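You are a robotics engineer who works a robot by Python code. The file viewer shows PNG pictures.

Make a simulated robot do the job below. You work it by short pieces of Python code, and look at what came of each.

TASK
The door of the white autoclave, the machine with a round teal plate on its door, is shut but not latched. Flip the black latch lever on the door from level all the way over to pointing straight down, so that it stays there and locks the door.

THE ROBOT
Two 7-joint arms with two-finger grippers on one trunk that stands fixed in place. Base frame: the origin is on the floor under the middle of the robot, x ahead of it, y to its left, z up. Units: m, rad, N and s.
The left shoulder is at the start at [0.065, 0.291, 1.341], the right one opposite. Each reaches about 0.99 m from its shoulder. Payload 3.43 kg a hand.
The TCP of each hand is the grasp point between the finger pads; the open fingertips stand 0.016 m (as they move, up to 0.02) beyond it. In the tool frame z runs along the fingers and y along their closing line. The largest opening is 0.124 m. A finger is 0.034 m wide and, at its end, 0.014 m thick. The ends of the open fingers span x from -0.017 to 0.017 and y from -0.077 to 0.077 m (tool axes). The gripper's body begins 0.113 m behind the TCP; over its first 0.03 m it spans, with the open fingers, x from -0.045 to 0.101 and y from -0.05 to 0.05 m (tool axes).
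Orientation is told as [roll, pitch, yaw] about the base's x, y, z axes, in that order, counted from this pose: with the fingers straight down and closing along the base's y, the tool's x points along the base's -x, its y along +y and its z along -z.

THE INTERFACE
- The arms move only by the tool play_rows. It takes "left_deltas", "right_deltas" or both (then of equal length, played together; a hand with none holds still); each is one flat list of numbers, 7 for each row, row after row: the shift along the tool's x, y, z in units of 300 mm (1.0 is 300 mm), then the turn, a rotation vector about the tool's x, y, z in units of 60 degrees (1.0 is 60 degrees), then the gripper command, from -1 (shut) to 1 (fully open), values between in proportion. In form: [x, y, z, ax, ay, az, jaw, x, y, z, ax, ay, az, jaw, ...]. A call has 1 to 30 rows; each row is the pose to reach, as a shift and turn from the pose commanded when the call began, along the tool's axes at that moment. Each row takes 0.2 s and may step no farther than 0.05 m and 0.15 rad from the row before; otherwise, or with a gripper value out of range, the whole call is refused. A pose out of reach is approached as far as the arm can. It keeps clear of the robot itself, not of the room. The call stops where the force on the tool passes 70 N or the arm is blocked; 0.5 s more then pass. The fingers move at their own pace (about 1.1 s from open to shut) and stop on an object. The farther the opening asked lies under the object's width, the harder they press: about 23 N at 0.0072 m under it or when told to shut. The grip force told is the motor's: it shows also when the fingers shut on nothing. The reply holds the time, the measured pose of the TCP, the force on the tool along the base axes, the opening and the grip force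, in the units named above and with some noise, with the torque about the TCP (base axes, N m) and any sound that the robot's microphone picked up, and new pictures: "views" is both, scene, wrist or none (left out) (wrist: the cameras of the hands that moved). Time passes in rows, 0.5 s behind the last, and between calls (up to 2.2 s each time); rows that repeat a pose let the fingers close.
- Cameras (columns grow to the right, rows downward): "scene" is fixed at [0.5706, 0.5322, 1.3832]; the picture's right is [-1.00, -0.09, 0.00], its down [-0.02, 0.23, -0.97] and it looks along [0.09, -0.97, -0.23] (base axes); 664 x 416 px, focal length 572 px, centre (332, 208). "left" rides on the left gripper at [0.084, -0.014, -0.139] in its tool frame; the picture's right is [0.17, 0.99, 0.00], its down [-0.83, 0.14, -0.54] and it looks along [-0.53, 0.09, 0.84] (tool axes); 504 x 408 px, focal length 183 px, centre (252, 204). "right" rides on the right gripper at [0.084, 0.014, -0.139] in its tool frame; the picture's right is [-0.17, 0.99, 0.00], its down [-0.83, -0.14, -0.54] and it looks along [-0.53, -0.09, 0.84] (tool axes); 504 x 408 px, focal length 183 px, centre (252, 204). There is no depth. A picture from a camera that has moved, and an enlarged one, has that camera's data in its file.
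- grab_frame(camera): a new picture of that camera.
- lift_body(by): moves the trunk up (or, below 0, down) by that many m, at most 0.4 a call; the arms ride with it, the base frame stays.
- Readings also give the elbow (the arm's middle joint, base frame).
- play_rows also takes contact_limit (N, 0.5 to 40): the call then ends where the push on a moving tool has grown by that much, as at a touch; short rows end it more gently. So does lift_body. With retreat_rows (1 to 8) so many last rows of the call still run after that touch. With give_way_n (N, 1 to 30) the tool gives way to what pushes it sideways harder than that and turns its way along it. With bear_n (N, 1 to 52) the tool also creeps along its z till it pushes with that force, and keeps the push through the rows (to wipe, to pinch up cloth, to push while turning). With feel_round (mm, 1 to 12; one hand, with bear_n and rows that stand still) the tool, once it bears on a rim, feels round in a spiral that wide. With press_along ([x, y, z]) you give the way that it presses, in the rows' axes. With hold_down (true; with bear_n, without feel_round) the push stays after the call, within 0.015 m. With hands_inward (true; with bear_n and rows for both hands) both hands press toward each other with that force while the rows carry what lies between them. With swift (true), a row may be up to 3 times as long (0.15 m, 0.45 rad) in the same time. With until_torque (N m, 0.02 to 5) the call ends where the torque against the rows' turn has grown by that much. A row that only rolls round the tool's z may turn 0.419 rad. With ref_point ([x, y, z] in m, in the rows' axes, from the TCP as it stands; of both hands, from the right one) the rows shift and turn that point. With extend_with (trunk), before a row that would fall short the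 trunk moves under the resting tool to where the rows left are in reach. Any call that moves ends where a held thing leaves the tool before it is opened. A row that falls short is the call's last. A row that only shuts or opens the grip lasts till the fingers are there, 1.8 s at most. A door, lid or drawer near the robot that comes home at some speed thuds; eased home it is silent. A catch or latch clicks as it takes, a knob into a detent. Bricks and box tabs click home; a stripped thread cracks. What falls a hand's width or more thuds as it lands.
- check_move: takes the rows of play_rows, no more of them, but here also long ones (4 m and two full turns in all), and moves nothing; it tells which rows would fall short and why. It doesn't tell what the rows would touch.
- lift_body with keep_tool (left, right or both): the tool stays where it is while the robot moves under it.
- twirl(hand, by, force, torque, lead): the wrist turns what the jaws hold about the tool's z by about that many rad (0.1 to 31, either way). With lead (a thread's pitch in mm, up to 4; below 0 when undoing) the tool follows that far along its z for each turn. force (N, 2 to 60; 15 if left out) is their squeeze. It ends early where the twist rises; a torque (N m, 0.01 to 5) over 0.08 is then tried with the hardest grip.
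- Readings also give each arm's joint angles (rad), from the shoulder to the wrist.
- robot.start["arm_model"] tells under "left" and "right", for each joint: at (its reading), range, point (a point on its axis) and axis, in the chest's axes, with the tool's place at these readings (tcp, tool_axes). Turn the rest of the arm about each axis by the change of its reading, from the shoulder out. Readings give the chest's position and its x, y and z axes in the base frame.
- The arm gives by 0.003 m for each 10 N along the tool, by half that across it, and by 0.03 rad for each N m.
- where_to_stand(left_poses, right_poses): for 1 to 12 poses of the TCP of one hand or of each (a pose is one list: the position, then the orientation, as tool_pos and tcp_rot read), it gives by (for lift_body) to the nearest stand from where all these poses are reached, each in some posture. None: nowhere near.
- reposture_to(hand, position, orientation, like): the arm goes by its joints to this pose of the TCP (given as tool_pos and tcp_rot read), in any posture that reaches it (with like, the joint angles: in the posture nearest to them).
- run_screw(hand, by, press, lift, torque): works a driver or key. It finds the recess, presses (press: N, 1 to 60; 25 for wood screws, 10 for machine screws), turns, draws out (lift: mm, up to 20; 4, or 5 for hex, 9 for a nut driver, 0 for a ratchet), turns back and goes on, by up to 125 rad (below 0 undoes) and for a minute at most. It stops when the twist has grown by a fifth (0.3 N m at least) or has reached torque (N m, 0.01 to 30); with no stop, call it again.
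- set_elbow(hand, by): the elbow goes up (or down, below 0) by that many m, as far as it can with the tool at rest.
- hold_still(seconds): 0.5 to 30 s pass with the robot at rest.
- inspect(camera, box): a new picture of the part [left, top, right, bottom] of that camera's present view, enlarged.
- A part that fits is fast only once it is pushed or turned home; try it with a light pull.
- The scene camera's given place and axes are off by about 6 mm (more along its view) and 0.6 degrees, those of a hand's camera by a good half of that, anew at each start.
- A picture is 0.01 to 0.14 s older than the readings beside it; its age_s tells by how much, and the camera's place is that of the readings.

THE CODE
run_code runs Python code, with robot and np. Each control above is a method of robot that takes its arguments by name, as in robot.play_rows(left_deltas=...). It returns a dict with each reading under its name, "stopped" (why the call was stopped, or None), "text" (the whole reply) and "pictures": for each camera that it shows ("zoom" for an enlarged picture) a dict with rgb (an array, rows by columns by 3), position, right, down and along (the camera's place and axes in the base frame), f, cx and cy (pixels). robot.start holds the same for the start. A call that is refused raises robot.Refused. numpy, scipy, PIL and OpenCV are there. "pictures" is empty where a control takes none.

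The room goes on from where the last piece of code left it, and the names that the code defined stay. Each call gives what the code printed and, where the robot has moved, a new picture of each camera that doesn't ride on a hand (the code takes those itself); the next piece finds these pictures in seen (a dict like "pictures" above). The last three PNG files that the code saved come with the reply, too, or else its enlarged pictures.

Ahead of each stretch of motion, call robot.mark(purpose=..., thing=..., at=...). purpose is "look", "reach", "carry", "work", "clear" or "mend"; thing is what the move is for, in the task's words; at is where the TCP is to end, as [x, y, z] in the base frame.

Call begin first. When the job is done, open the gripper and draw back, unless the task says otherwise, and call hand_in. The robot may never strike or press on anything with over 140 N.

Request:
begin()

```text
The code runs in /workdir/runs/start0.
time: 0.0
left_tool_pos: [0.5059, 0.082, 1.3265]
left_tcp_rot: [-0.001, -0.001, 0.001]
left_force: [-0.4, 0.1, 0.4]
left_ft_torque: [0.01, -0.01, 0.0]
left_grip_width: 0.1239
left_grip_force: 0.1
left_joint angles: [2.82, 0.141, -1.894, 1.52, -1.461, 0.836, 2.857]
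left_elbow: [0.329, 0.3135, 1.6202]
right_tool_pos: [0.4553, -0.3811, 1.3062]
right_tcp_rot: [0.0, 0.0, -0.001]
right_force: [-0.9, 0.7, 0.7]
right_ft_torque: [0.02, 0.0, 0.01]
right_grip_width: 0.1242
right_grip_force: 0.2
right_joint angles: [0.086, 2.478, 0.641, 1.936, -1.306, 0.819, 2.501]
right_elbow: [0.1903, -0.5118, 1.6305]
trunk travel left (down, up): [-0.493, 0.098]
chest position: [0.0462, -0.0004, 1.3496]
chest axes: [[0.9173, 0.0004, -0.3982], [-0.0004, 1.0, 0.0], [0.3982, 0.0002, 0.9173]]
at 0 s; pictures: scene
```

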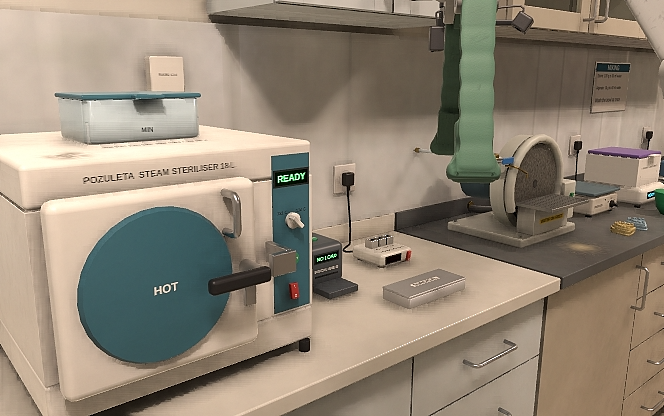

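```python
from PIL import Image
import json
print(robot.start.keys())
print(robot.start["arm_model"])
z=robot.inspect(camera="scene",box=[190,200,330,320])
Image.fromarray(z["pictures"]["zoom"]["rgb"]).save("z.png")
print({k:v for k,v in z["pictures"]["zoom"].items() if k!='rgb'})
L0=robot.grab_frame(camera="left")["pictures"]["left"]
R0=robot.grab_frame(camera="right")["pictures"]["right"]
S0=robot.grab_frame(camera="scene")["pictures"]["scene"]
for p in (L0,R0,S0): print({k:v for k,v in p.items() if k!='rgb'})
Image.fromarray(L0["rgb"]).resize((1008,816)).save("l.png")
Image.fromarray(R0["rgb"]).resize((1008,816)).save("r.png")
```

```text
dict_keys(['stopped', 'text', 'time', 'left_tool_pos', 'left_tcp_rot', 'left_force', 'left_ft_torque', 'left_grip_width', 'left_grip_force', 'left_joint angles', 'left_elbow', 'right_tool_pos', 'right_tcp_rot', 'right_force', 'right_ft_torque', 'right_grip_width', 'right_grip_force', 'right_joint angles', 'right_elbow', 'trunk travel left (down, up)', 'chest position', 'chest axes', 'pictures', 'arm_model'])
{'left': {'at': [2.81975, 0.14155, -1.89298, 1.51966, -1.45997, 0.83549, 2.85658], 'range': [[-1.15192, 2.96706], [-0.40143, 2.56563], [-2.56563, 2.56563], [0.03491, 2.51327], [-1.46608, 1.46608], [-2.00713, 2.00713], [-3.00197, 3.00197]], 'point': [[0.02, 0.216, 0.0], [0.02, 0.291, 0.0], [0.0562, 0.3073, 0.1084], [0.1515, 0.3151, 0.3622], [0.2595, 0.0653, 0.4129], [0.3334, 0.0821, 0.3862], [0.3553, 0.0821, 0.3358]], 'axis': [[0.0, -1.0, 0.0], [-0.9486, 0.0, 0.3163], [-0.3132, -0.1411, -0.9392], [0.8857, 0.3135, -0.3424], [-0.2952, -0.1889, -0.9366], [-0.2582, 0.9596, -0.1122], [-0.3982, 0.0001, 0.9173]], 'slides': [False, False, False, False, False, False, False], 'tcp': [0.4309, 0.0821, 0.1615], 'tool_axes': [[-0.9173, -0.0003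, -0.3982], [-0.0003, 1.0, -0.0002], [0.3982, -0.0001, -0.9173]]}, 'right': {'at': [0.08535, 2.47784, 0.63966, 1.93505, -1.30498, 0.81926, 2.50088], 'range': [[-1.15192, 2.96706], [-0.40143, 2.56563], [-2.56563, 2.56563], [0.03491, 2.51327], [-1.46608, 1.46608], [-2.00713, 2.00713], [-3.00197, 3.00197]], 'point': [[0.02, -0.2161, 0.0], [0.02, -0.291, 0.0], [0.0122, -0.3621, 0.0906], [0.0188, -0.5129, 0.316], [0.2294, -0.3449, 0.3793], [0.2944, -0.3799, 0.3478], [0.3163, -0.3799, 0.2973]], 'axis': [[0.0, -1.0, 0.0], [-0.9964, 0.0, -0.0853], [-0.0672, -0.616, 0.7849], [-0.6369, 0.632, 0.4415], [0.2109, -0.4081, 0.8883], [0.5481, 0.8018, 0.2382], [0.3985, 0.0, -0.9172]], 'slides': [False, False, False, False, False, False, False], 'tcp': [0.3921, -0.3799, 0.1231], 'tool_axes': [[-0.9172, -0.0002, -0.3985], [-0.0002, 1.0, 0.0], [0.3985, 0.0, -0.9172]]}}
{'position': array([0.5706, 0.5322, 1.3832]), 'right': array([-0.9957, -0.0922,  0.    ]), 'down': array([-0.0211,  0.2275, -0.9735]), 'along': array([ 0.0898, -0.9694, -0.2285]), 'f': 1981.1, 'cx': 581.6, 'cy': 27.7, 'age_s': 0.119}
{'position': array([0.4221, 0.068 , 1.4633]), 'right': array([-1.659e-01,  9.862e-01, -7.000e-04]), 'down': array([0.8304, 0.1401, 0.5392]), 'along': array([ 0.5319,  0.0889, -0.8422]), 'f': 182.9, 'cx': 252.0, 'cy': 204.0, 'age_s': 0.02}
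{'position': array([ 0.3718, -0.3665,  1.4418]), 'right': array([0.1653, 0.9863, 0.0011]), 'down': array([ 0.8298, -0.1397,  0.5403]), 'along': array([ 0.533 , -0.0884, -0.8415]), 'f': 182.9, 'cx': 252.0, 'cy': 204.0, 'age_s': 0.03}
{'position': array([0.5706, 0.5322, 1.3832]), 'right': array([-0.9957, -0.0922,  0.    ]), 'down': array([-0.0211,  0.2275, -0.9735]), 'along': array([ 0.0898, -0.9694, -0.2285]), 'f': 571.5, 'cx': 332.0, 'cy': 208.0, 'age_s': 0.119}
at 0 s; pictures: z.png, l.png, r.png
```

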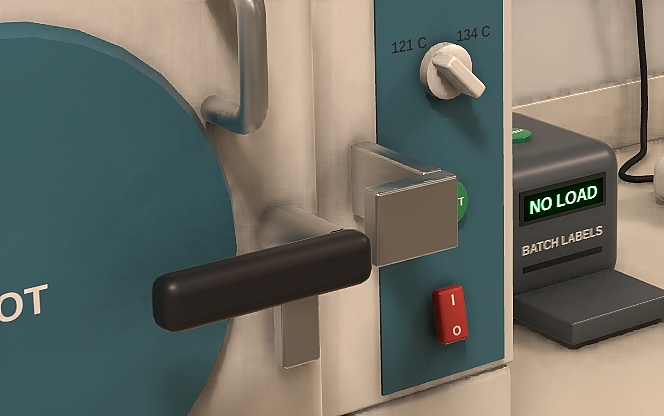

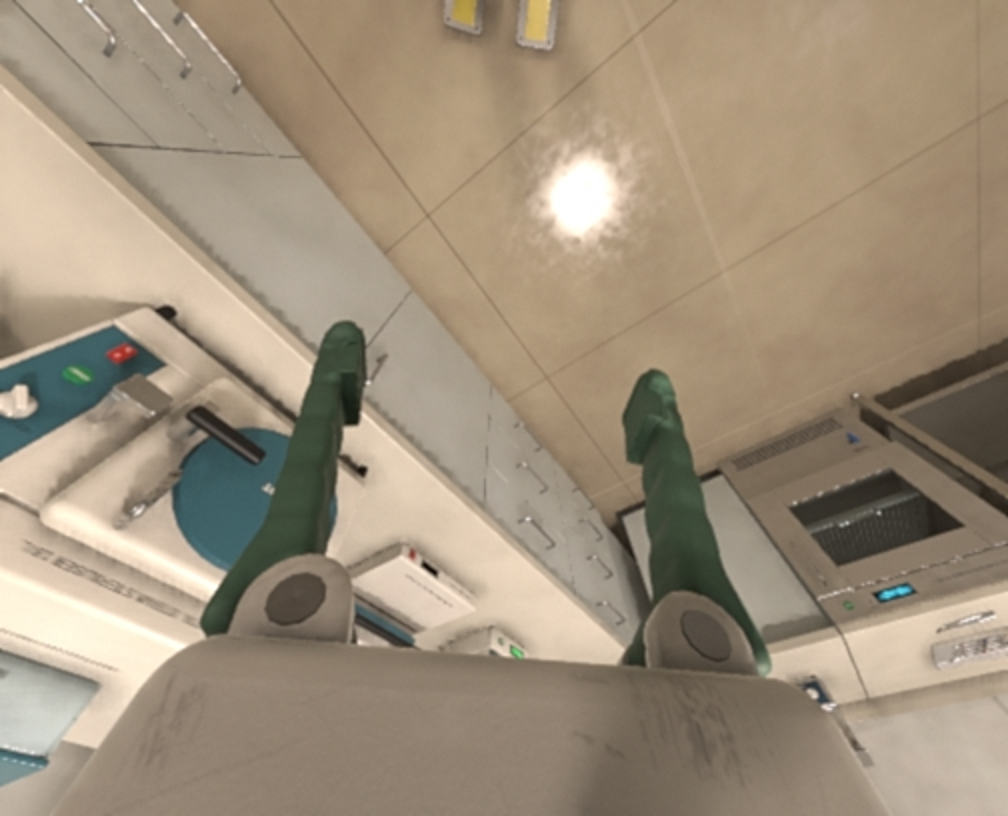

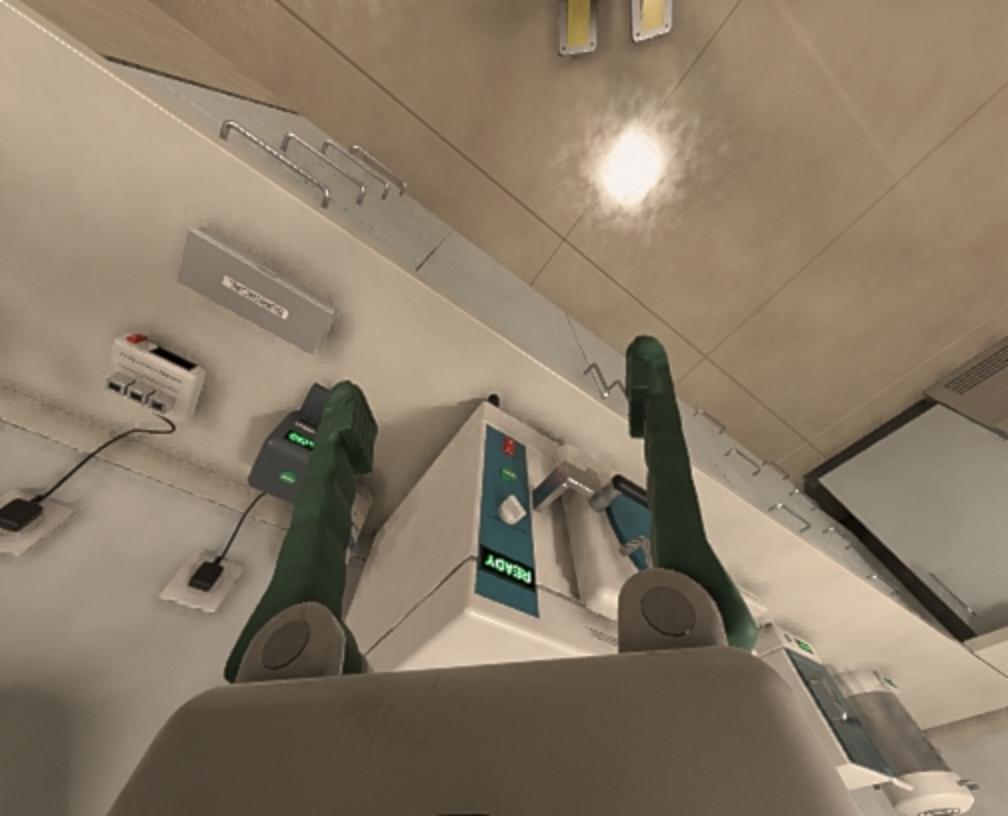

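```python
ZS=z["pictures"]["zoom"]
ZL=robot.inspect(camera="left",box=[40,160,160,270])["pictures"]["zoom"]
ZR=robot.inspect(camera="right",box=[230,200,350,310])["pictures"]["zoom"]
ZS2=robot.inspect(camera="scene",box=[0,130,400,416])["pictures"]["zoom"]
for n,p in (("zl",ZL),("zr",ZR),("zs2",ZS2)):
    Image.fromarray(p["rgb"]).save(n+".png"); print(p["rgb"].shape,{k:v for k,v in p.items() if k!='rgb'})
```

```text
(408, 504, 3) {'position': array([0.4221, 0.068 , 1.4633]), 'right': array([-1.659e-01,  9.862e-01, -7.000e-04]), 'down': array([0.8304, 0.1401, 0.5392]), 'along': array([ 0.5319,  0.0889, -0.8422]), 'f': 678.4, 'cx': 815.8, 'cy': 163.2, 'age_s': 0.02}
(408, 504, 3) {'position': array([ 0.3718, -0.3665,  1.4418]), 'right': array([0.1653, 0.9863, 0.0011]), 'down': array([ 0.8298, -0.1397,  0.5403]), 'along': array([ 0.533 , -0.0884, -0.8415]), 'f': 678.4, 'cx': 111.1, 'cy': 14.8, 'age_s': 0.03}
(416, 664, 3) {'position': array([0.5706, 0.5322, 1.3832]), 'right': array([-0.9957, -0.0922,  0.    ]), 'down': array([-0.0211,  0.2275, -0.9735]), 'along': array([ 0.0898, -0.9694, -0.2285]), 'f': 831.2, 'cx': 482.9, 'cy': 113.5, 'age_s': 0.119}
at 0 s; pictures: zl.png, zr.png, zs2.png
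```

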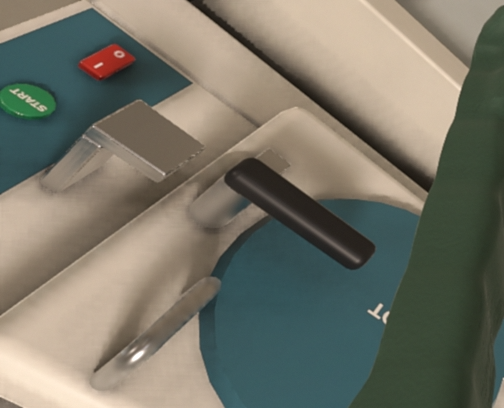

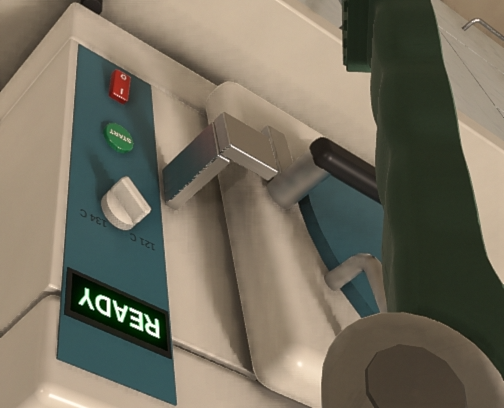

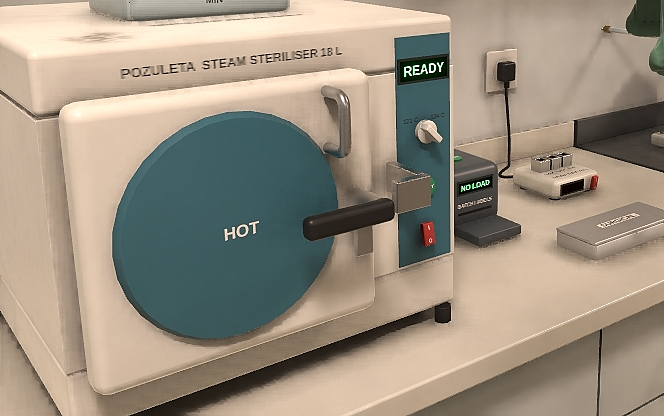

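```python
np.set_printoptions(precision=4,suppress=True)
def ray(p,u,v):
    d=p["along"]+p["right"]*(u-p["cx"])/p["f"]+p["down"]*(v-p["cy"])/p["f"]
    return np.array(p["position"]),d/np.linalg.norm(d)
def tri(*obs):
    A=np.zeros((3,3));b=np.zeros(3);rs=[ray(*o) for o in obs]
    for o,d in rs:
        M=np.eye(3)-np.outer(d,d);A+=M;b+=M@o
    x=np.linalg.solve(A,b)
    return x,[round(float(np.linalg.norm(np.cross(x-o,d))),4) for o,d in rs]
def proj(p,x):
    d=np.array(x)-p["position"];zz=d@p["along"]
    return np.array([p["cx"]+p["f"]*(d@p["right"])/zz,p["cy"]+p["f"]*(d@p["down"])/zz])
pts={
'red':[(ZS,452,316),(ZL,108,60),(ZR,121,85)],
'keepTL':[(ZS,376,194),(ZL,165,175),(ZR,277,171)],
'keepTR':[(ZS,456,178),(ZL,95,125),(ZR,230,146)],
'keepBR':[(ZS,457,247),(ZL,139,99),(ZR,225,112)],
'keepBL':[(ZS,378,265),(ZL,205,146)],
'panelBL':[(ZS,383,395),(ZL,192,83),(ZR,151,85)],
'panelBR':[(ZS,503,359),(ZR,78,43)],
'panelTL':[(ZS2,394,38),(ZR,177,404)],
'panelTR':[(ZS2,449,33),(ZR,57,358)],
'levtip':[(ZS,160,303),(ZL,366,257)],
'levroot':[(ZS,366,252),(ZL,234,171),(ZR,316,147)],
'hubbase':[(ZS,282,226),(ZL,205,212),(ZR,283,192)],
'tongueBR':[(ZS,319,359),(ZL,271,150),(ZR,270,127)],
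'tongueBL':[(ZS,284,367),(ZL,290,163)],
'handlebot':[(ZS,212,110),(ZL,210,288),(ZR,336,280)],
}
P={}
for k,v in pts.items():
    P[k],e=tri(*v);print(k,P[k],e)
```

```text
red [ 0.7197 -0.4165  1.0017] [0.007, 0.0071, 0.0005]
keepTL [ 0.737  -0.3091  1.1008] [0.0068, 0.0058, 0.001]
keepTR [ 0.7057 -0.3399  1.1004] [0.006, 0.0066, 0.0006]
keepBR [ 0.7047 -0.3389  1.0673] [0.0064, 0.0066, 0.0005]
keepBL [ 0.7365 -0.3086  1.0673] [0.0069, 0.0069]
panelBL [ 0.7523 -0.394   0.9663] [0.007, 0.007, 0.0004]
panelBR [ 0.7008 -0.4499  0.9666] [0.0037, 0.0037]
panelTL [ 0.756  -0.3938  1.2472] [0.0041, 0.0041]
panelTR [ 0.7006 -0.4494  1.2469] [0.0034, 0.0034]
levtip [ 0.8055 -0.2051  1.0854] [0.0076, 0.0076]
levroot [ 0.7365 -0.2775  1.0847] [0.006, 0.0037, 0.0024]
hubbase [ 0.7777 -0.3041  1.0862] [0.0081, 0.0058, 0.0029]
tongueBR [ 0.7642 -0.3     1.0247] [0.0058, 0.0065, 0.0007]
tongueBL [ 0.7765 -0.2895  1.0236] [0.0076, 0.0076]
handlebot [ 0.8014 -0.2775  1.1425] [0.0109, 0.0134, 0.003]
at 0 s; pictures: none, as the robot has not moved
```

```python
from scipy.spatial.transform import Rotation as Rot, Slerp
def hit(p,u,v,p0,n):
    o,d=ray(p,u,v);return o+d*((np.array(p0)-o)@n)/(d@n)
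Z=np.array([0,0,1.])
foot,e=tri((ZS2,443,322),(L0,85,153),(R0,247,197));print('foot',foot,e)
for p,a,b in ((S0,(300,393),(558,280)),(L0,(0,35),(240,258)),(R0,(20,8),(300,203))):
    A=hit(p,*a,[0,0,0.88],Z);B=hit(p,*b,[0,0,0.88],Z);print(A,B,np.degrees(np.arctan2(*(A-B)[[1,0]])))
# door edges
for a,b,h in (((75,104),(352,68),1.22),((110,394),(368,308),0.95),((70,376),(450,252),0.95)):
    A=hit(ZS2,*a,[0,0,h],Z);B=hit(ZS2,*b,[0,0,h],Z);print(A,B,np.degrees(np.arctan2(*(A-B)[[1,0]])))
R_0=np.diag([-1.,1,-1])
def Rtool(rpy): return Rot.from_euler('xyz',rpy).as_matrix()@R_0
def rpy(R): return Rot.from_matrix(R@R_0.T).as_euler('xyz')
ang=np.radians(46);U=np.array([np.cos(ang),np.sin(ang),0]);A_=np.array([np.sin(ang),-np.cos(ang),0])
piv=np.array([0.744,-0.270,1.085])
def pose(th,opt,r=0.06,back=0):
    x=U*opt;R=np.column_stack([x,np.cross(A_,x),A_])
    Q=Rot.from_rotvec(-A_*th).as_matrix()
    return piv+Q@(U*r)-A_*back,Q@R
def rows(p0,R0_,poses,jaws):
    out=[]
    for (p,R),j in zip(poses,jaws):
        out+=list(R0_.T@(p-p0)/0.3)+list(Rot.from_matrix(R0_.T@R).as_rotvec()/np.radians(60))+[j]
    return [float(a) for a in out]
p0=np.array(robot.start['left_tool_pos']);Rs=Rtool(robot.start['left_tcp_rot'])
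for opt in (1,-1):
    ps=[pose(0,opt,back=0.12),pose(0,opt)]+[pose(t,opt) for t in np.radians([30,60,90,95])]+[pose(np.pi/2,opt,back=0.12)]
    print(opt,ps[0][0],ps[4][0],np.degrees(np.linalg.norm(Rot.from_matrix(Rs.T@ps[0][1]).as_rotvec())))
    c=robot.check_move(left_deltas=rows(p0,Rs,ps,[0]*len(ps)));print(c)
    print(robot.where_to_stand(left_poses=[list(map(float,list(p)+list(rpy(R)))) for p,R in ps])['text'])
```

```text
foot [ 0.7021 -0.4411  0.8718] [0.0113, 0.0097, 0.0024]
[ 0.699  -0.2922  0.88  ] [ 0.1312 -0.8681  0.88  ] 45.41124146886556
[ 0.4191 -0.5414  0.88  ] [1.0951 0.124  0.88  ] -135.45155704329147
[ 0.1482 -0.8366  0.88  ] [ 0.7524 -0.2526  0.88  ] -135.97090465433368
[ 1.0051 -0.1636  1.22  ] [ 0.8014 -0.3688  1.22  ] 45.21845278549086
[ 0.9823 -0.1298  0.95  ] [ 0.7818 -0.3255  0.95  ] 44.30433005286741
[ 1.0376 -0.1563  0.95  ] [ 0.71   -0.4965  0.95  ] 46.08413105414368
1 [ 0.6994 -0.1435  1.085 ] [ 0.744 -0.27   1.025] 147.9387905800343
{'stopped': None, 'text': "left hand would fall short: row 1 (row 1: the arm would meet the robot's body; short by 0.199 m and 1.344 rad; another posture of the arm reaches the last pose; with extend_with the robot looks for a place from which the rows are in reach)", 'left hand would fall short': "row 1 (row 1: the arm would meet the robot's body; short by 0.199 m and 1.344 rad; another posture of the arm reaches the last pose; with extend_with the robot looks for a place from which the rows are in reach)", 'pictures': {}}
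solution.py:74: UserWarning: Gimbal lock detected. Setting third angle to zero since it is not possible to uniquely determine all angles.
by: -0.3
-1 [ 0.6994 -0.1435  1.085 ] [ 0.744 -0.27   1.025] 98.6909383217665
{'stopped': None, 'text': 'left hand would fall short: row 1, 2, 3, 4, 5, 6, 7 (row 1: joint 5, 7 at its end (1 is at the shoulder); short by 0.346 m and 1.553 rad; another posture of the arm reaches the last pose; with extend_with the robot looks for a place from which the rows are in reach)', 'left hand would fall short': 'row 1, 2, 3, 4, 5, 6, 7 (row 1: joint 5, 7 at its end (1 is at the shoulder); short by 0.346 m and 1.553 rad; another posture of the arm reaches the last pose; with extend_with the robot looks for a place from which the rows are in reach)', 'pictures': {}}
by: -0.3
at 0 s; pictures: scene
```

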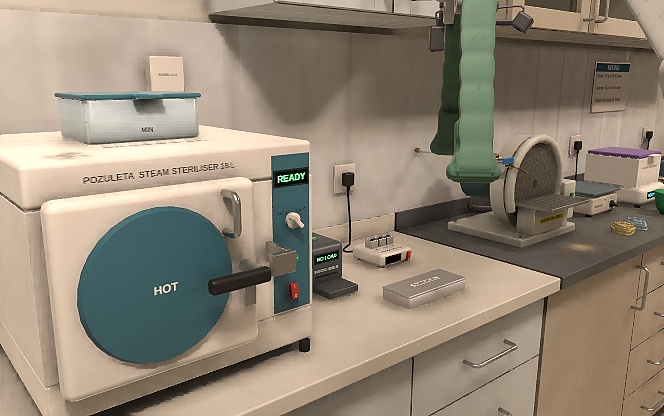

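```python
from scipy.optimize import least_squares
AM=robot.start['arm_model']
cp=np.array(robot.start['chest position']);CA=np.array(robot.start['chest axes']).T
def fk(q,hand='left',cp=cp,CA=CA,full=False):
    m=AM[hand];R=np.eye(3);t=np.zeros(3);js=[]
    for i in range(7):
        a=np.array(m['axis'][i]);a=a/np.linalg.norm(a);pt=np.array(m['point'][i])
        js.append(cp+CA@(R@pt+t))
        th=q[i]-m['at'][i];K=np.array([[0,-a[2],a[1]],[a[2],0,-a[0]],[-a[1],a[0],0]])
        Ri=np.eye(3)+np.sin(th)*K+(1-np.cos(th))*K@K
        t=R@(pt-Ri@pt)+t;R=R@Ri
    p=cp+CA@(R@np.array(m['tcp'])+t);Rt=CA@R@np.array(m['tool_axes']).T
    return (p,Rt,js) if full else (p,Rt)
qL=np.array(robot.start['left_joint angles']);qR=np.array(robot.start['right_joint angles'])
print(fk(qL,full=True))
def ik(p,R,q0,hand='left',cp=cp,CA=CA,w=0.003,marg=0.03):
    rg=np.array(AM[hand]['range']);lo,hi=rg[:,0]+marg,rg[:,1]-marg
    def f(q):
        a,B=fk(q,hand,cp,CA)
        return np.r_[a-p,0.3*Rot.from_matrix(R.T@B).as_rotvec(),w*(q-q0)]
    s=least_squares(f,np.clip(q0,lo+1e-4,hi-1e-4),bounds=(lo,hi),max_nfev=60)
    return s.x,np.linalg.norm(s.fun[:6])
rng=np.random.default_rng(0)
rg=np.array(AM['left']['range'])
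for opt in (1,-1):
    print('opt',opt)
    for k in range(14):
        q0=qL if k==0 else rng.uniform(rg[:,0],rg[:,1])
        q,e=ik(*pose(0,opt,back=0.12),q0)
        if e>0.002: continue
        qq=q;em=0
        for ps in [pose(0,opt)]+[pose(t,opt) for t in np.radians([30,60,95])]:
            qq,e=ik(*ps,qq);em=max(em,e)
        print(q.round(2),qq.round(2),round(em,4),fk(q,full=True)[2][3].round(2),round(np.linalg.norm(q-qL),2))
```

```text
(array([0.5055, 0.0823, 1.3259]), array([[-1.    , -0.0021, -0.0007],
       [-0.0021,  1.    ,  0.0017],
       [ 0.0007,  0.0018, -1.    ]]), [array([0.0645, 0.2156, 1.3416]), array([0.0644, 0.2906, 1.3416]), array([0.1408, 0.3069, 1.4267]), array([0.3292, 0.3146, 1.6216]), array([0.4486, 0.0649, 1.6247]), array([0.5058, 0.0819, 1.5708]), array([0.5057, 0.082 , 1.5159])])
opt 1
[ 1.98 -0.03 -2.54  1.41  0.84 -0.74  0.17] [ 1.43 -0.26 -1.76  0.68  0.5  -0.15  1.35] 0.0001 [0.45 0.26 1.31] 4.02
[ 1.73  0.16 -2.09  1.44  0.68 -0.52 -0.2 ] [ 1.28 -0.26 -1.34  0.73  0.34 -0.01  0.93] 0.0001 [0.43 0.32 1.23] 4.13
[ 0.72 -0.37 -0.19  1.46 -0.48 -0.38 -1.7 ] [ 1.08 -0.37 -0.7   0.76 -0.01  0.07  0.27] 0.0001 [0.2  0.15 1.01] 5.55
[ 0.91  0.   -0.74  1.49 -0.09 -0.27 -1.21] [ 1.08 -0.37 -0.7   0.76 -0.01  0.07  0.27] 0.0001 [0.27 0.27 1.02] 4.96
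[ 0.72 -0.37 -0.19  1.47 -0.48 -0.38 -1.7 ] [ 1.08 -0.37 -0.7   0.76 -0.01  0.07  0.27] 0.0001 [0.2  0.15 1.01] 5.55
[ 0.76 -0.23 -0.38  1.48 -0.35 -0.33 -1.53] [ 1.08 -0.37 -0.7   0.76 -0.01  0.07  0.27] 0.0001 [0.22 0.19 1.  ] 5.34
[ 1.04  0.11 -0.98  1.49  0.08 -0.27 -1.02] [ 1.08 -0.37 -0.7   0.76 -0.01  0.07  0.27] 0.0001 [0.31 0.31 1.04] 4.75
[ 1.31  0.22 -1.41  1.48  0.34 -0.32 -0.69] [ 1.09 -0.36 -0.73  0.76  0.01  0.07  0.31] 0.0001 [0.37 0.34 1.11] 4.44
opt -1
[ 1.45  0.23 -1.63  1.47  0.46 -0.37  2.6 ] [ 0.97 -0.37 -0.34  0.86 -0.36  0.05  2.97] 0.0617 [0.39 0.35 1.15] 2.68
[ 1.98 -0.03 -2.53  1.41  0.84 -0.74 -2.97] [ 1.42 -0.26 -1.76  0.68  0.5  -0.15 -1.79] 0.0001 [0.45 0.26 1.31] 6.55
[ 0.72 -0.37 -0.19  1.47 -0.48 -0.38  1.44] [ 0.97 -0.37 -0.34  0.86 -0.36  0.05  2.97] 0.0617 [0.2  0.15 1.01] 3.47
[ 1.5   0.22 -1.72  1.46  0.51 -0.39  2.67] [ 0.97 -0.37 -0.34  0.86 -0.36  0.05  2.97] 0.0617 [0.4  0.34 1.16] 2.68
[ 1.98 -0.03 -2.53  1.41  0.84 -0.74 -2.97] [ 1.42 -0.26 -1.76  0.68  0.5  -0.15 -1.79] 0.0001 [0.45 0.26 1.31] 6.55
[ 1.98 -0.03 -2.53  1.41  0.84 -0.73 -2.97] [ 1.42 -0.26 -1.76  0.68  0.5  -0.15 -1.79] 0.0001 [0.45 0.26 1.31] 6.55
[ 0.72 -0.37 -0.19  1.46 -0.48 -0.38  1.44] [ 0.97 -0.37 -0.34  0.86 -0.36  0.05  2.97] 0.0617 [0.2  0.15 1.01] 3.47
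[ 1.24  0.2  -1.3   1.48  0.28 -0.3   2.37] [ 0.97 -0.37 -0.34  0.86 -0.36  0.05  2.97] 0.0617 [0.35 0.34 1.09] 2.72
at 0 s; pictures: none, as the robot has not moved
```

```python
ang=np.radians(45.3);U=np.array([np.cos(ang),np.sin(ang),0]);A_=np.array([np.sin(ang),-np.cos(ang),0])
pre=pose(0,1,back=0.11)
qg,e=ik(*pre,np.array([1.73,0.16,-2.09,1.44,0.68,-0.52,-0.2]));print(qg,e)
N=26
ss=np.linspace(0,1,N+1)[1:]
def ease(s,a=0.15):
    v=1/(1-a)
    return np.where(s<a,v*s*s/(2*a),np.where(s>1-a,1-v*(1-s)**2/(2*a),v*(s-a/2)))
path=[fk(qL+(qg-qL)*s) for s in ease(ss)]
prev=(p0,Rs)
for p,R in path:
    print(p,R[:,2].round(2),'out',round(-(p-piv)@A_,3),round(np.linalg.norm(p-prev[0]),3),round(Rot.from_matrix(prev[1].T@R).magnitude(),3));prev=(p,R)
print(robot.check_move(left_deltas=rows(p0,Rs,path+[pose(0,1),pose(.8,1),pose(1.65,1),pose(1.57,1,back=0.12)],[0]*30))['text'])
path2=[(p0+(pre[0]-p0)*s,R) for s,(p,R) in zip(ease(ss),path)]
print(robot.check_move(left_deltas=rows(p0,Rs,path2+[pose(0,1),pose(.8,1),pose(1.65,1),pose(1.57,1,back=0.12)],[0]*30))['text'])
```

```text
[ 1.7313  0.1393 -2.0815  1.3945  0.6581 -0.488  -0.1729] 4.2571029887111796e-06
[0.5084 0.0803 1.3231] [ 0. -0. -1.] out 0.414 0.005 0.025
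[0.5169 0.0739 1.3145] [ 0.01 -0.02 -1.  ] out 0.403 0.014 0.078
[0.5304 0.0626 1.3003] [ 0.03 -0.05 -1.  ] out 0.386 0.023 0.129
[0.548  0.0457 1.2809] [ 0.05 -0.1  -0.99] out 0.361 0.031 0.177
[0.5659 0.0255 1.2599] [ 0.07 -0.16 -0.98] out 0.334 0.034 0.193
[0.5818 0.0042 1.2401] [ 0.1  -0.23 -0.97] out 0.308 0.033 0.188
[ 0.596  -0.0178  1.2215] [ 0.12 -0.29 -0.95] out 0.283 0.032 0.183
[ 0.6084 -0.04    1.2045] [ 0.14 -0.36 -0.92] out 0.258 0.031 0.177
[ 0.6193 -0.0621  1.1892] [ 0.15 -0.43 -0.89] out 0.235 0.029 0.172
[ 0.6289 -0.0837  1.1756] [ 0.17 -0.5  -0.85] out 0.213 0.027 0.166
[ 0.6373 -0.1043  1.1639] [ 0.19 -0.57 -0.8 ] out 0.192 0.025 0.16
[ 0.6448 -0.1235  1.154 ] [ 0.21 -0.63 -0.75] out 0.174 0.023 0.154
[ 0.6516 -0.1411  1.1458] [ 0.24 -0.69 -0.69] out 0.156 0.021 0.148
[ 0.6579 -0.1565  1.139 ] [ 0.26 -0.74 -0.62] out 0.141 0.018 0.142
[ 0.6639 -0.1695  1.1335] [ 0.29 -0.78 -0.55] out 0.128 0.015 0.137
[ 0.6696 -0.1798  1.129 ] [ 0.33 -0.81 -0.48] out 0.116 0.013 0.131
[ 0.6752 -0.1872  1.1251] [ 0.36 -0.84 -0.41] out 0.107 0.01 0.126
[ 0.6808 -0.1916  1.1215] [ 0.4  -0.85 -0.34] out 0.1 0.008 0.122
[ 0.6862 -0.1927  1.1179] [ 0.45 -0.85 -0.27] out 0.095 0.007 0.118
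[ 0.6915 -0.1907  1.1138] [ 0.5  -0.84 -0.2 ] out 0.093 0.007 0.114
[ 0.6965 -0.1853  1.1088] [ 0.55 -0.83 -0.14] out 0.093 0.009 0.111
[ 0.7011 -0.1768  1.1026] [ 0.6  -0.8  -0.09] out 0.096 0.011 0.109
[ 0.7046 -0.1666  1.0958] [ 0.65 -0.76 -0.04] out 0.101 0.013 0.096
[ 0.7067 -0.1578  1.0901] [ 0.68 -0.73 -0.02] out 0.105 0.011 0.068
[ 0.7077 -0.152   1.0863] [ 0.7  -0.71 -0.  ] out 0.109 0.007 0.041
[ 0.708 -0.15   1.085] [ 0.71 -0.7  -0.  ] out 0.11 0.002 0.014
every row is in reach
every row is in reach
at 0 s; pictures: scene
```

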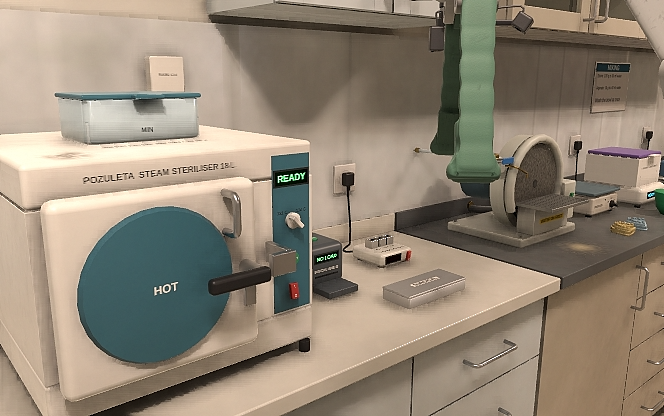

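```python
sd=np.linspace(0,1,301);Rd=[fk(qL+(qg-qL)*s)[1] for s in sd]
cum=np.r_[0,np.cumsum([Rot.from_matrix(a.T@b).magnitude() for a,b in zip(Rd,Rd[1:])])]
N=28;ts=ease(np.linspace(0,1,N+1)[1:],0.12);sv=np.interp(ts*cum[-1],cum,sd)
path=[(p0+(pre[0]-p0)*t,fk(qL+(qg-qL)*s)[1]) for s,t in zip(sv,ts)];path[-1]=pre
jaw=lambda w: 2*w/0.124-1
JO=jaw(0.056)
rw=rows(p0,Rs,path,[1+(JO-1)*t for t in ts])
c=robot.check_move(left_deltas=rw)['text'];print(c)
if c.startswith('every'):
    robot.mark(purpose="reach",thing="black latch lever",at=[float(a) for a in pre[0]])
    r=robot.play_rows(left_deltas=rw,views="both");print(r['text'])
    cur=pre
    L1=robot.grab_frame(camera="left")["pictures"]["left"]
    Image.fromarray(L1["rgb"]).resize((1008,816),Image.LANCZOS).save("l.png")
```

```text
every row is in reach
time: 6.1
left_tool_pos: [0.7079, -0.1501, 1.0841]
left_tcp_rot: [1.569, 0.007, -2.352]
left_force: [0.0, 0.7, 0.1]
left_ft_torque: [-0.01, 0.0, 0.0]
left_grip_width: 0.057
left_grip_force: 0.1
left_joint angles: [1.782, 0.11, -2.18, 1.386, 0.7, -0.525, -0.103]
left_elbow: [0.4411, 0.3085, 1.2468]
right_tool_pos: [0.4552, -0.3812, 1.3062]
right_tcp_rot: [0.0, 0.0, -0.001]
right_force: [0.0, -0.1, 0.7]
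right_ft_torque: [0.03, 0.01, -0.01]
right_grip_width: 0.1242
right_grip_force: 0.1
right_joint angles: [0.082, 2.478, 0.639, 1.936, -1.304, 0.819, 2.503]
right_elbow: [0.1895, -0.5129, 1.6326]
left joints allow a turn about the tool's z of: [3.142, -4.538]
trunk travel left (down, up): [-0.493, 0.098]
chest position: [0.0464, -0.0012, 1.3499]
chest axes: [[0.9178, 0.0, -0.3971], [0.0, 1.0, 0.0001], [0.3971, -0.0001, 0.9178]]
at 6 s; pictures: scene, l.png
```

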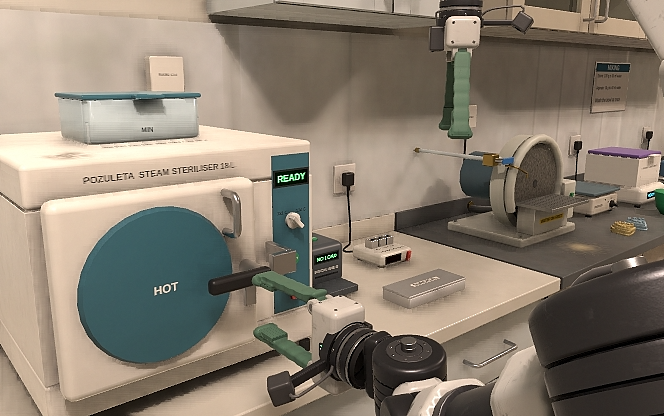

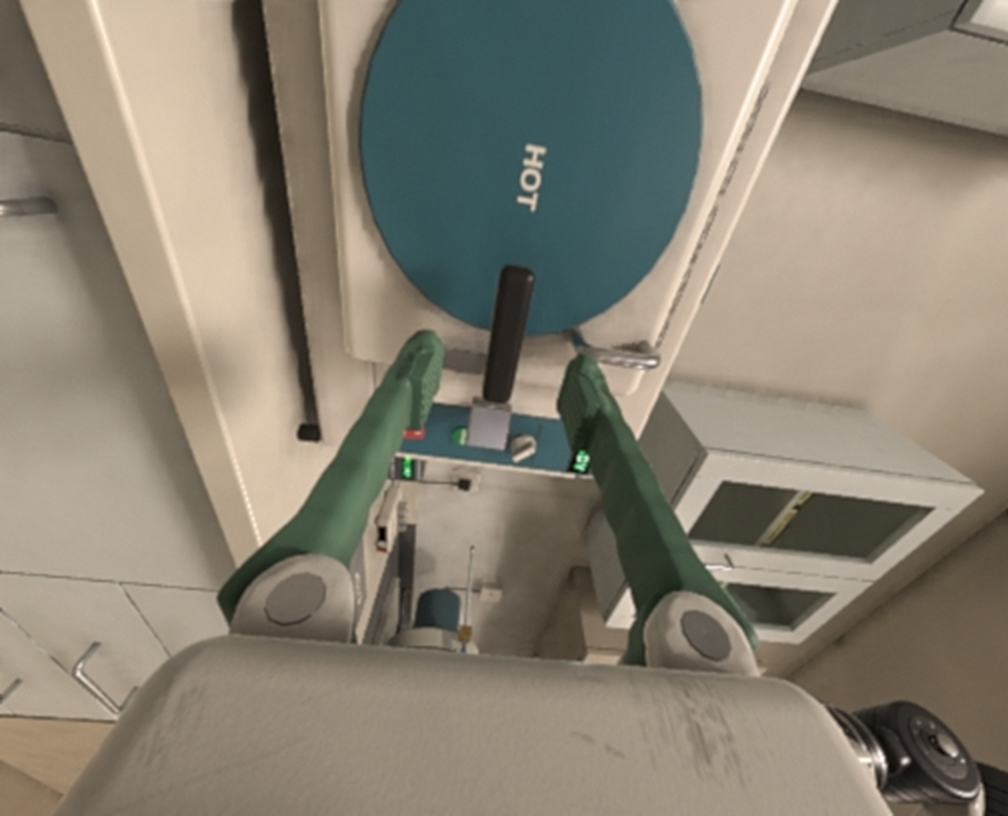

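```python
ZL1=robot.inspect(camera="left",box=[195,125,305,235])["pictures"]["zoom"]
Image.fromarray(ZL1["rgb"]).resize((1008,816),Image.LANCZOS).save("zl1.png")
Image.fromarray(ZL["rgb"]).resize((1008,816),Image.LANCZOS).save("zl0.png")
ZS3=robot.inspect(camera="scene",box=[190,230,340,350])["pictures"]["zoom"]
Image.fromarray(ZS3["rgb"]).save("zs3.png")
for k in P: print(k,2*proj(ZL1,P[k]))
for s in (1,-1): print(proj(ZS3,np.array(r['left_tool_pos'])+Rtool(r['left_tcp_rot'])@np.array([0,s*0.035,0.019])))
```

```text
red [166.5417 689.2487]
keepTL [531.0415 610.6116]
keepTR [501.7176 751.4571]
keepBR [373.3031 738.595 ]
keepBL [392.5425 593.5722]
panelBL [ 54.0462 555.1028]
panelBR [ 62.8506 746.175 ]
panelTL [964.8249 665.6976]
panelTR [887.8701 848.0111]
levtip [559.2901 110.3482]
levroot [475.5602 575.109 ]
hubbase [492.9172 436.2075]
tongueBR [228.323  447.1626]
tongueBL [227.8688 381.5359]
handlebot [755.5986 338.3569]
[337.0609 176.8406]
[340.9342 348.5986]
at 6 s; pictures: zl1.png, zl0.png, zs3.png
```

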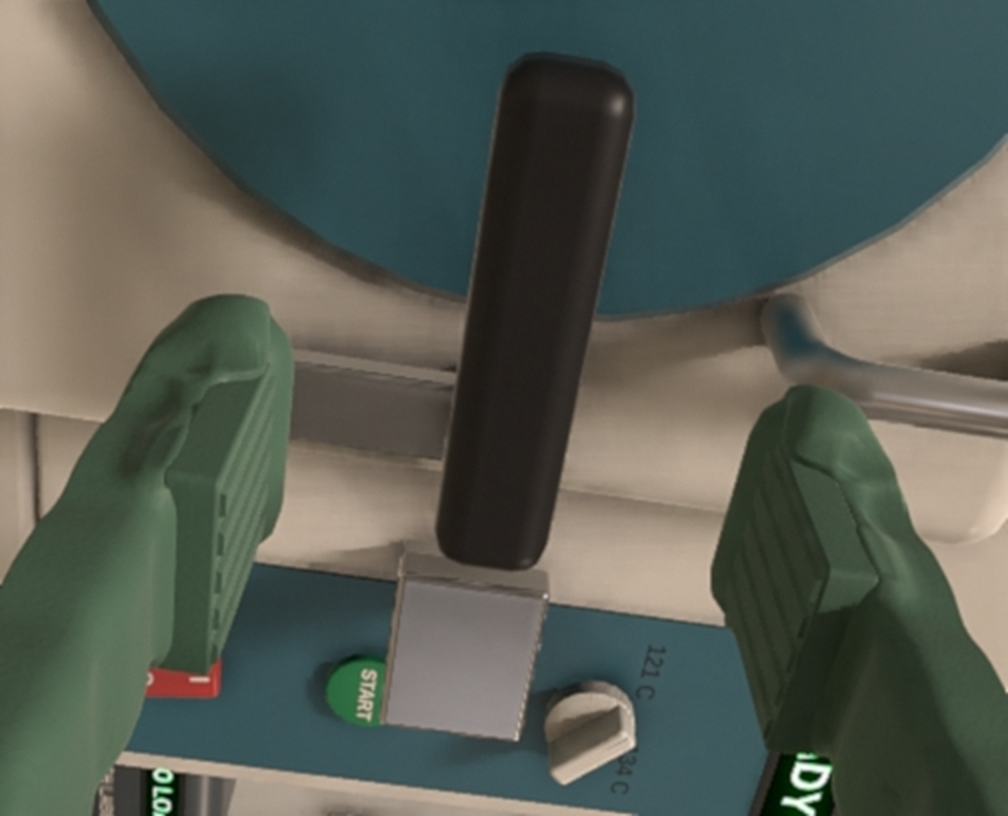

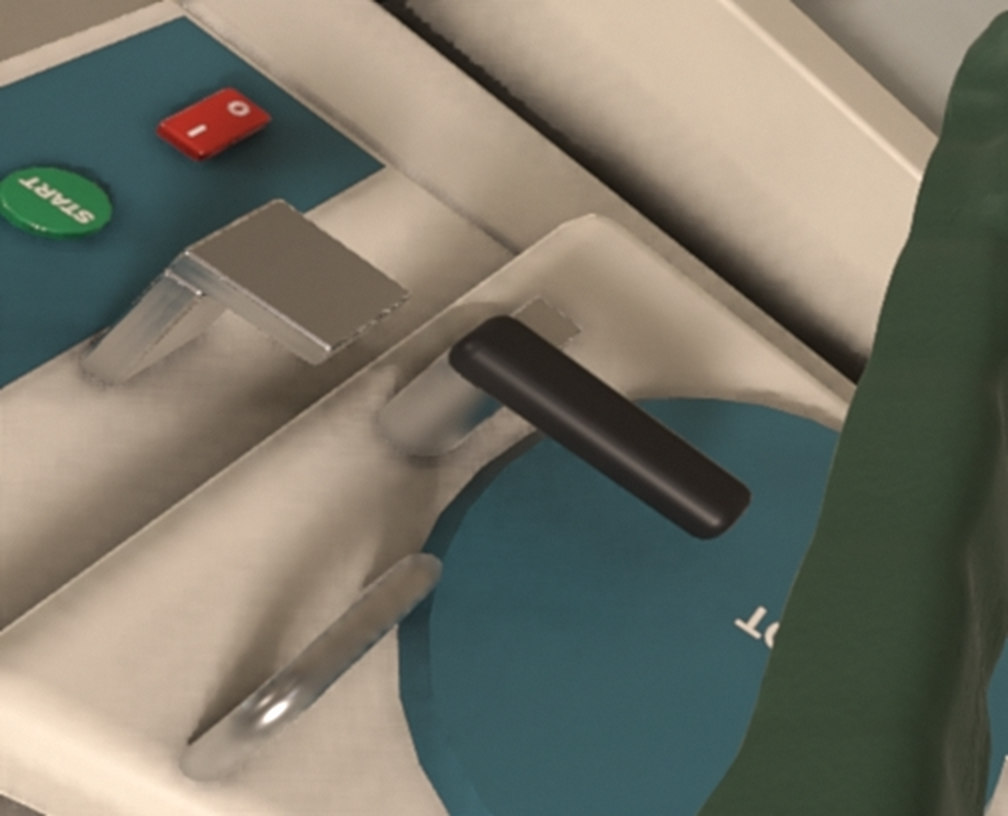

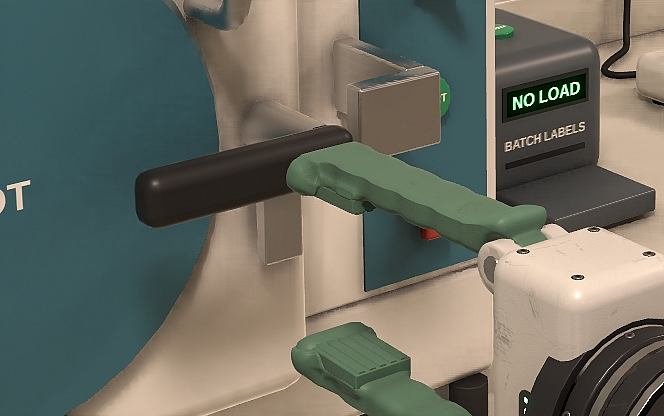

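```python
h=lambda p,u,v:(p,u/2,v/2)
obs={
'keepTL':[('S',ZS,376,194),('L',*h(ZL,329,350)),('R',ZR,277,171),('L',*h(ZL1,547,595))],
'keepTR':[('S',ZS,456,178),('L',*h(ZL,186,251)),('R',ZR,230,146),('L',*h(ZL1,519,739))],
'keepBR':[('S',ZS,457,247),('L',*h(ZL,280,199)),('R',ZR,225,112),('L',*h(ZL1,385,724))],
'keepBL':[('S',ZS,378,265),('L',*h(ZL,409,294)),('L',*h(ZL1,402,578))],
'panelBL':[('S',ZS,383,395),('L',*h(ZL,386,166)),('R',ZR,151,85)],
'panelBR':[('S',ZS,503,359),('R',ZR,78,43),('L',*h(ZL,185,16))],
'panelTL':[('S',ZS2,394,38),('R',ZR,177,404)],
'panelTR':[('S',ZS2,449,33),('R',ZR,57,358)],
'start':[('L',*h(ZL,56,199)),('R',ZR,120,135),('L',*h(ZL1,367,696))],
'tongueBR':[('S',ZS,319,359),('L',*h(ZL,541,296)),('R',ZR,270,127)],
'tongueBL':[('S',ZS,284,367),('L',*h(ZL,581,328))],
}
names=list(obs)
def corr(p,c):
    B=np.column_stack([p['right'],p['down'],p['along']]);B2=B@Rot.from_rotvec(c[3:]).as_matrix()
    q=dict(p);q.update(position=p['position']+B@c[:3],right=B2[:,0],down=B2[:,1],along=B2[:,2]);return q
pt1=np.array(r['left_tool_pos']);Rt1=Rtool(r['left_tcp_rot'])
def res(x):
    C=dict(S=x[:6],L=x[6:12],R=x[12:18]);X=x[18:].reshape(-1,3);o=[]
    for k,xx in zip(names,X):
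        for cn,p,u,v in obs[k]: o+=list((proj(corr(p,C[cn]),xx)-[u,v])/1.5)
    o+=list((proj(corr(ZS3,C['S']),pt1+Rt1@[0,0,0.019])-[298,263])/5)
    tips=np.mean([proj(corr(ZL1,C['L']),pt1+Rt1@[0.005,s*0.0285,0.015]) for s in (1,-1)],0)
    dv=tips-np.array([(292+745)/4,(370+445)/4]);o.append(dv@np.array([0.987,0.16])/4)
    for cn,s in (('S',1),('L',.6),('R',.6)):
        o+=list(C[cn][:3]/(0.005*s))+list(C[cn][3:]/(0.008*s))
    return np.array(o)
x0=np.r_[np.zeros(18),np.concatenate([tri(*[o[1:] for o in obs[k]])[0] for k in names])]
s=least_squares(res,x0);print(s.cost,s.x[:18].reshape(3,6),s.fun[-21:-18])
C=dict(S=s.x[:6],L=s.x[6:12],R=s.x[12:18])
loc=lambda x:np.array([(x-piv)@U,-(x-piv)@A_,x[2]])
for k,xx in zip(names,s.x[18:].reshape(-1,3)): print(k,xx,loc(xx))
cS,cL,cR,cL1,cS3=corr(ZS,C['S']),corr(ZL,C['L']),corr(ZR,C['R']),corr(ZL1,C['L']),corr(ZS3,C['S'])
# rounded box fit to lever silhouettes
import cv2
def sil(p,seed):
    im=p['rgb'].astype(int);m=((im.max(2)<85)&(im[...,0]>=im[...,2]-2)).astype(np.uint8)
    m=cv2.morphologyEx(m,cv2.MORPH_OPEN,np.ones((5,5),np.uint8))
    n,l=cv2.connectedComponents(m);ys,xs=np.nonzero(l==l[seed[1],seed[0]]);return np.c_[xs,ys]+0.5
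ths=np.linspace(0,2*np.pi,48,endpoint=False);D=np.c_[np.cos(ths),np.sin(ths)]
sils=[(cS,sil(ZS,(260,285))),(cL,sil(ZL,(300,210))),(cL1,sil(ZL1,(265,150)))]
for p,q in sils: print(q.min(0),q.max(0))
sup=[(q@D.T).max(0) for p,q in sils]
def boxsup(p,c,ax,hs,rr):
    o=[]
    for a in (1,-1):
        for b in (1,-1):
            for d in (1,-1):
                x=c+ax@((hs-rr)*[a,b,d]);o.append(proj(p,x)@D.T+p['f']*rr/((x-p['position'])@p['along']))
    return np.max(o,0)
def f(x):
    ax=Rot.from_euler('ZY',x[6:8]).as_matrix()
    return np.concatenate([boxsup(p,x[:3],ax,x[3:6],x[8])-s_ for (p,q),s_ in zip(sils,sup)])
sb=least_squares(f,np.r_[piv+U*0.045,0.05,0.008,0.012,ang,0,0.005],loss='soft_l1');print(sb.x,loc(sb.x[:3]),np.degrees(sb.x[6:8]),np.abs(sb.fun).mean())
x,e=tri((cS,282,226),h(cL,420,418),(cR,283,192));print('hub base',loc(x),e)
x,e=tri((corr(ZS2,C['S']),241,231),h(corr(L1,C['L']),531,180));print('plate',loc(x),e)
```

```text
19.10402848608526 [[ 0.0066 -0.0004  0.003  -0.0026  0.0008 -0.0064]
 [ 0.0016  0.0055 -0.0008 -0.0056 -0.0019  0.0052]
 [ 0.0031 -0.0006 -0.0037  0.0014  0.0039 -0.0026]] [ 3.8329 -0.8002  0.6022]
keepTL [ 0.7326 -0.3034  1.1052] [-0.0318 -0.0153  1.1052]
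keepTR [ 0.7013 -0.334   1.105 ] [-0.0755 -0.0147  1.105 ]
keepBR [ 0.7009 -0.333   1.0713] [-0.0751 -0.0137  1.0713]
keepBL [ 0.7324 -0.3034  1.0713] [-0.0319 -0.0153  1.0713]
panelBL [ 0.7477 -0.3874  0.9712] [-0.0809 -0.0852  0.9712]
panelBR [ 0.6939 -0.4433  0.9696] [-0.1584 -0.0863  0.9696]
panelTL [ 0.749  -0.3879  1.2478] [-0.0803 -0.0865  1.2478]
panelTR [ 0.6944 -0.4433  1.2479] [-0.1581 -0.0867  1.2479]
start [ 0.7171 -0.4125  1.0649] [-0.1202 -0.0811  1.0649]
tongueBR [ 0.7585 -0.2942  1.0294] [-0.007  -0.0273  1.0294]
tongueBL [ 0.7713 -0.2824  1.0297] [ 0.0104 -0.0281  1.0297]
[154.5 230.5] [370.5 331.5]
[224.5 158.5] [374.5 267.5]
[145.5  30.5] [316.5 285.5]
[ 0.767  -0.2368  1.088   0.0517  0.0065  0.0127  0.823  -0.0197  0.0065] [0.0397 0.007  1.088 ] [47.1556 -1.1266] 4.737953058253494
hub base [ 0.0003 -0.0397  1.0897] [0.0021, 0.001, 0.0016]
plate [ 0.1396 -0.0259  1.09  ] [0.0007, 0.0007]
at 6 s; pictures: none, as the robot has not moved
```

```python
q=sils[2][1];poly=np.array([[247,20],[322,25],[276,290],[214,285]],np.float32)
q=np.array([a for a in q if cv2.pointPolygonTest(poly,(float(a[0]),float(a[1])),False)>0])
man=np.array([[530,53],[590,55],[622,72],[634,100],[595,320],[546,555],[525,569],[460,563],[437,530],[468,300],[503,85],[512,63]])/2
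sils[2]=(cL1,man);sup=[(q@D.T).max(0) for p,q in sils]
sb=least_squares(f,np.r_[piv+U*0.045,0.05,0.008,0.012,ang,0,0.005],loss='soft_l1');print(sb.x,loc(sb.x[:3]),np.degrees(sb.x[6:8]),np.abs(sb.fun).mean())
for uv in ((370,374),(370,447),(370,360)):
    print(loc(hit(*h(cL1,*uv),piv+A_*0.0277,A_)))
```

```text
[ 0.7672 -0.2359  1.089   0.051   0.0071  0.0117  0.8174 -0.0048  0.0059] [0.0405 0.0075 1.089 ] [46.8342 -0.2757] 1.8751811443919237
[ 0.013  -0.0277  1.0579]
[-0.0053 -0.0277  1.0596]
[ 0.0163 -0.0277  1.0575]
at 6 s; pictures: none, as the robot has not moved
```

```python
piv_old=piv.copy()
piv=piv_old+U*0.002-A_*0.009;piv[2]=1.0885
g=pose(0,1)
ts=ease(np.linspace(0,1,9)[1:],0.35)
path=[(cur[0]+(g[0]-cur[0])*t,g[1]) for t in ts]+[g]
robot.mark(purpose="reach",thing="black latch lever",at=[float(a) for a in g[0]])
r=robot.play_rows(left_deltas=rows(*cur,path,[JO]*8+[-1]));print(r['text'][:420],r['stopped'])
cur=g
def look():
    global ZLn,ZSn
    ZLn=robot.inspect(camera="left",box=[160,100,350,260])["pictures"]["zoom"]
    Image.fromarray(ZLn["rgb"]).resize((1008,816),Image.LANCZOS).save("zl1.png")
    ZSn=robot.inspect(camera="scene",box=[170,225,340,365])["pictures"]["zoom"]
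    Image.fromarray(ZSn["rgb"]).save("zs3.png")
look()
```

```text
time: 9.1
left_tool_pos: [0.7806, -0.2192, 1.0884]
left_tcp_rot: [1.571, 0.005, -2.352]
left_force: [0.2, 0.0, 0.9]
left_ft_torque: [-0.05, -0.04, -0.16]
left_grip_width: 0.0238
left_grip_force: 22.7
left_joint angles: [1.717, -0.119, -2.087, 0.897, 0.513, -0.325, 0.08]
left_elbow: [0.4243, 0.2173, 1.2283]
right_tool_pos: [0.4553, -0.3811, 1.3062]
right_tcp_rot: [0.0, 0.0, -0.001]
right_force: [0.1, -0.4, 0.8]
right_ None
at 9 s; pictures: scene, zl1.png, zs3.png
```

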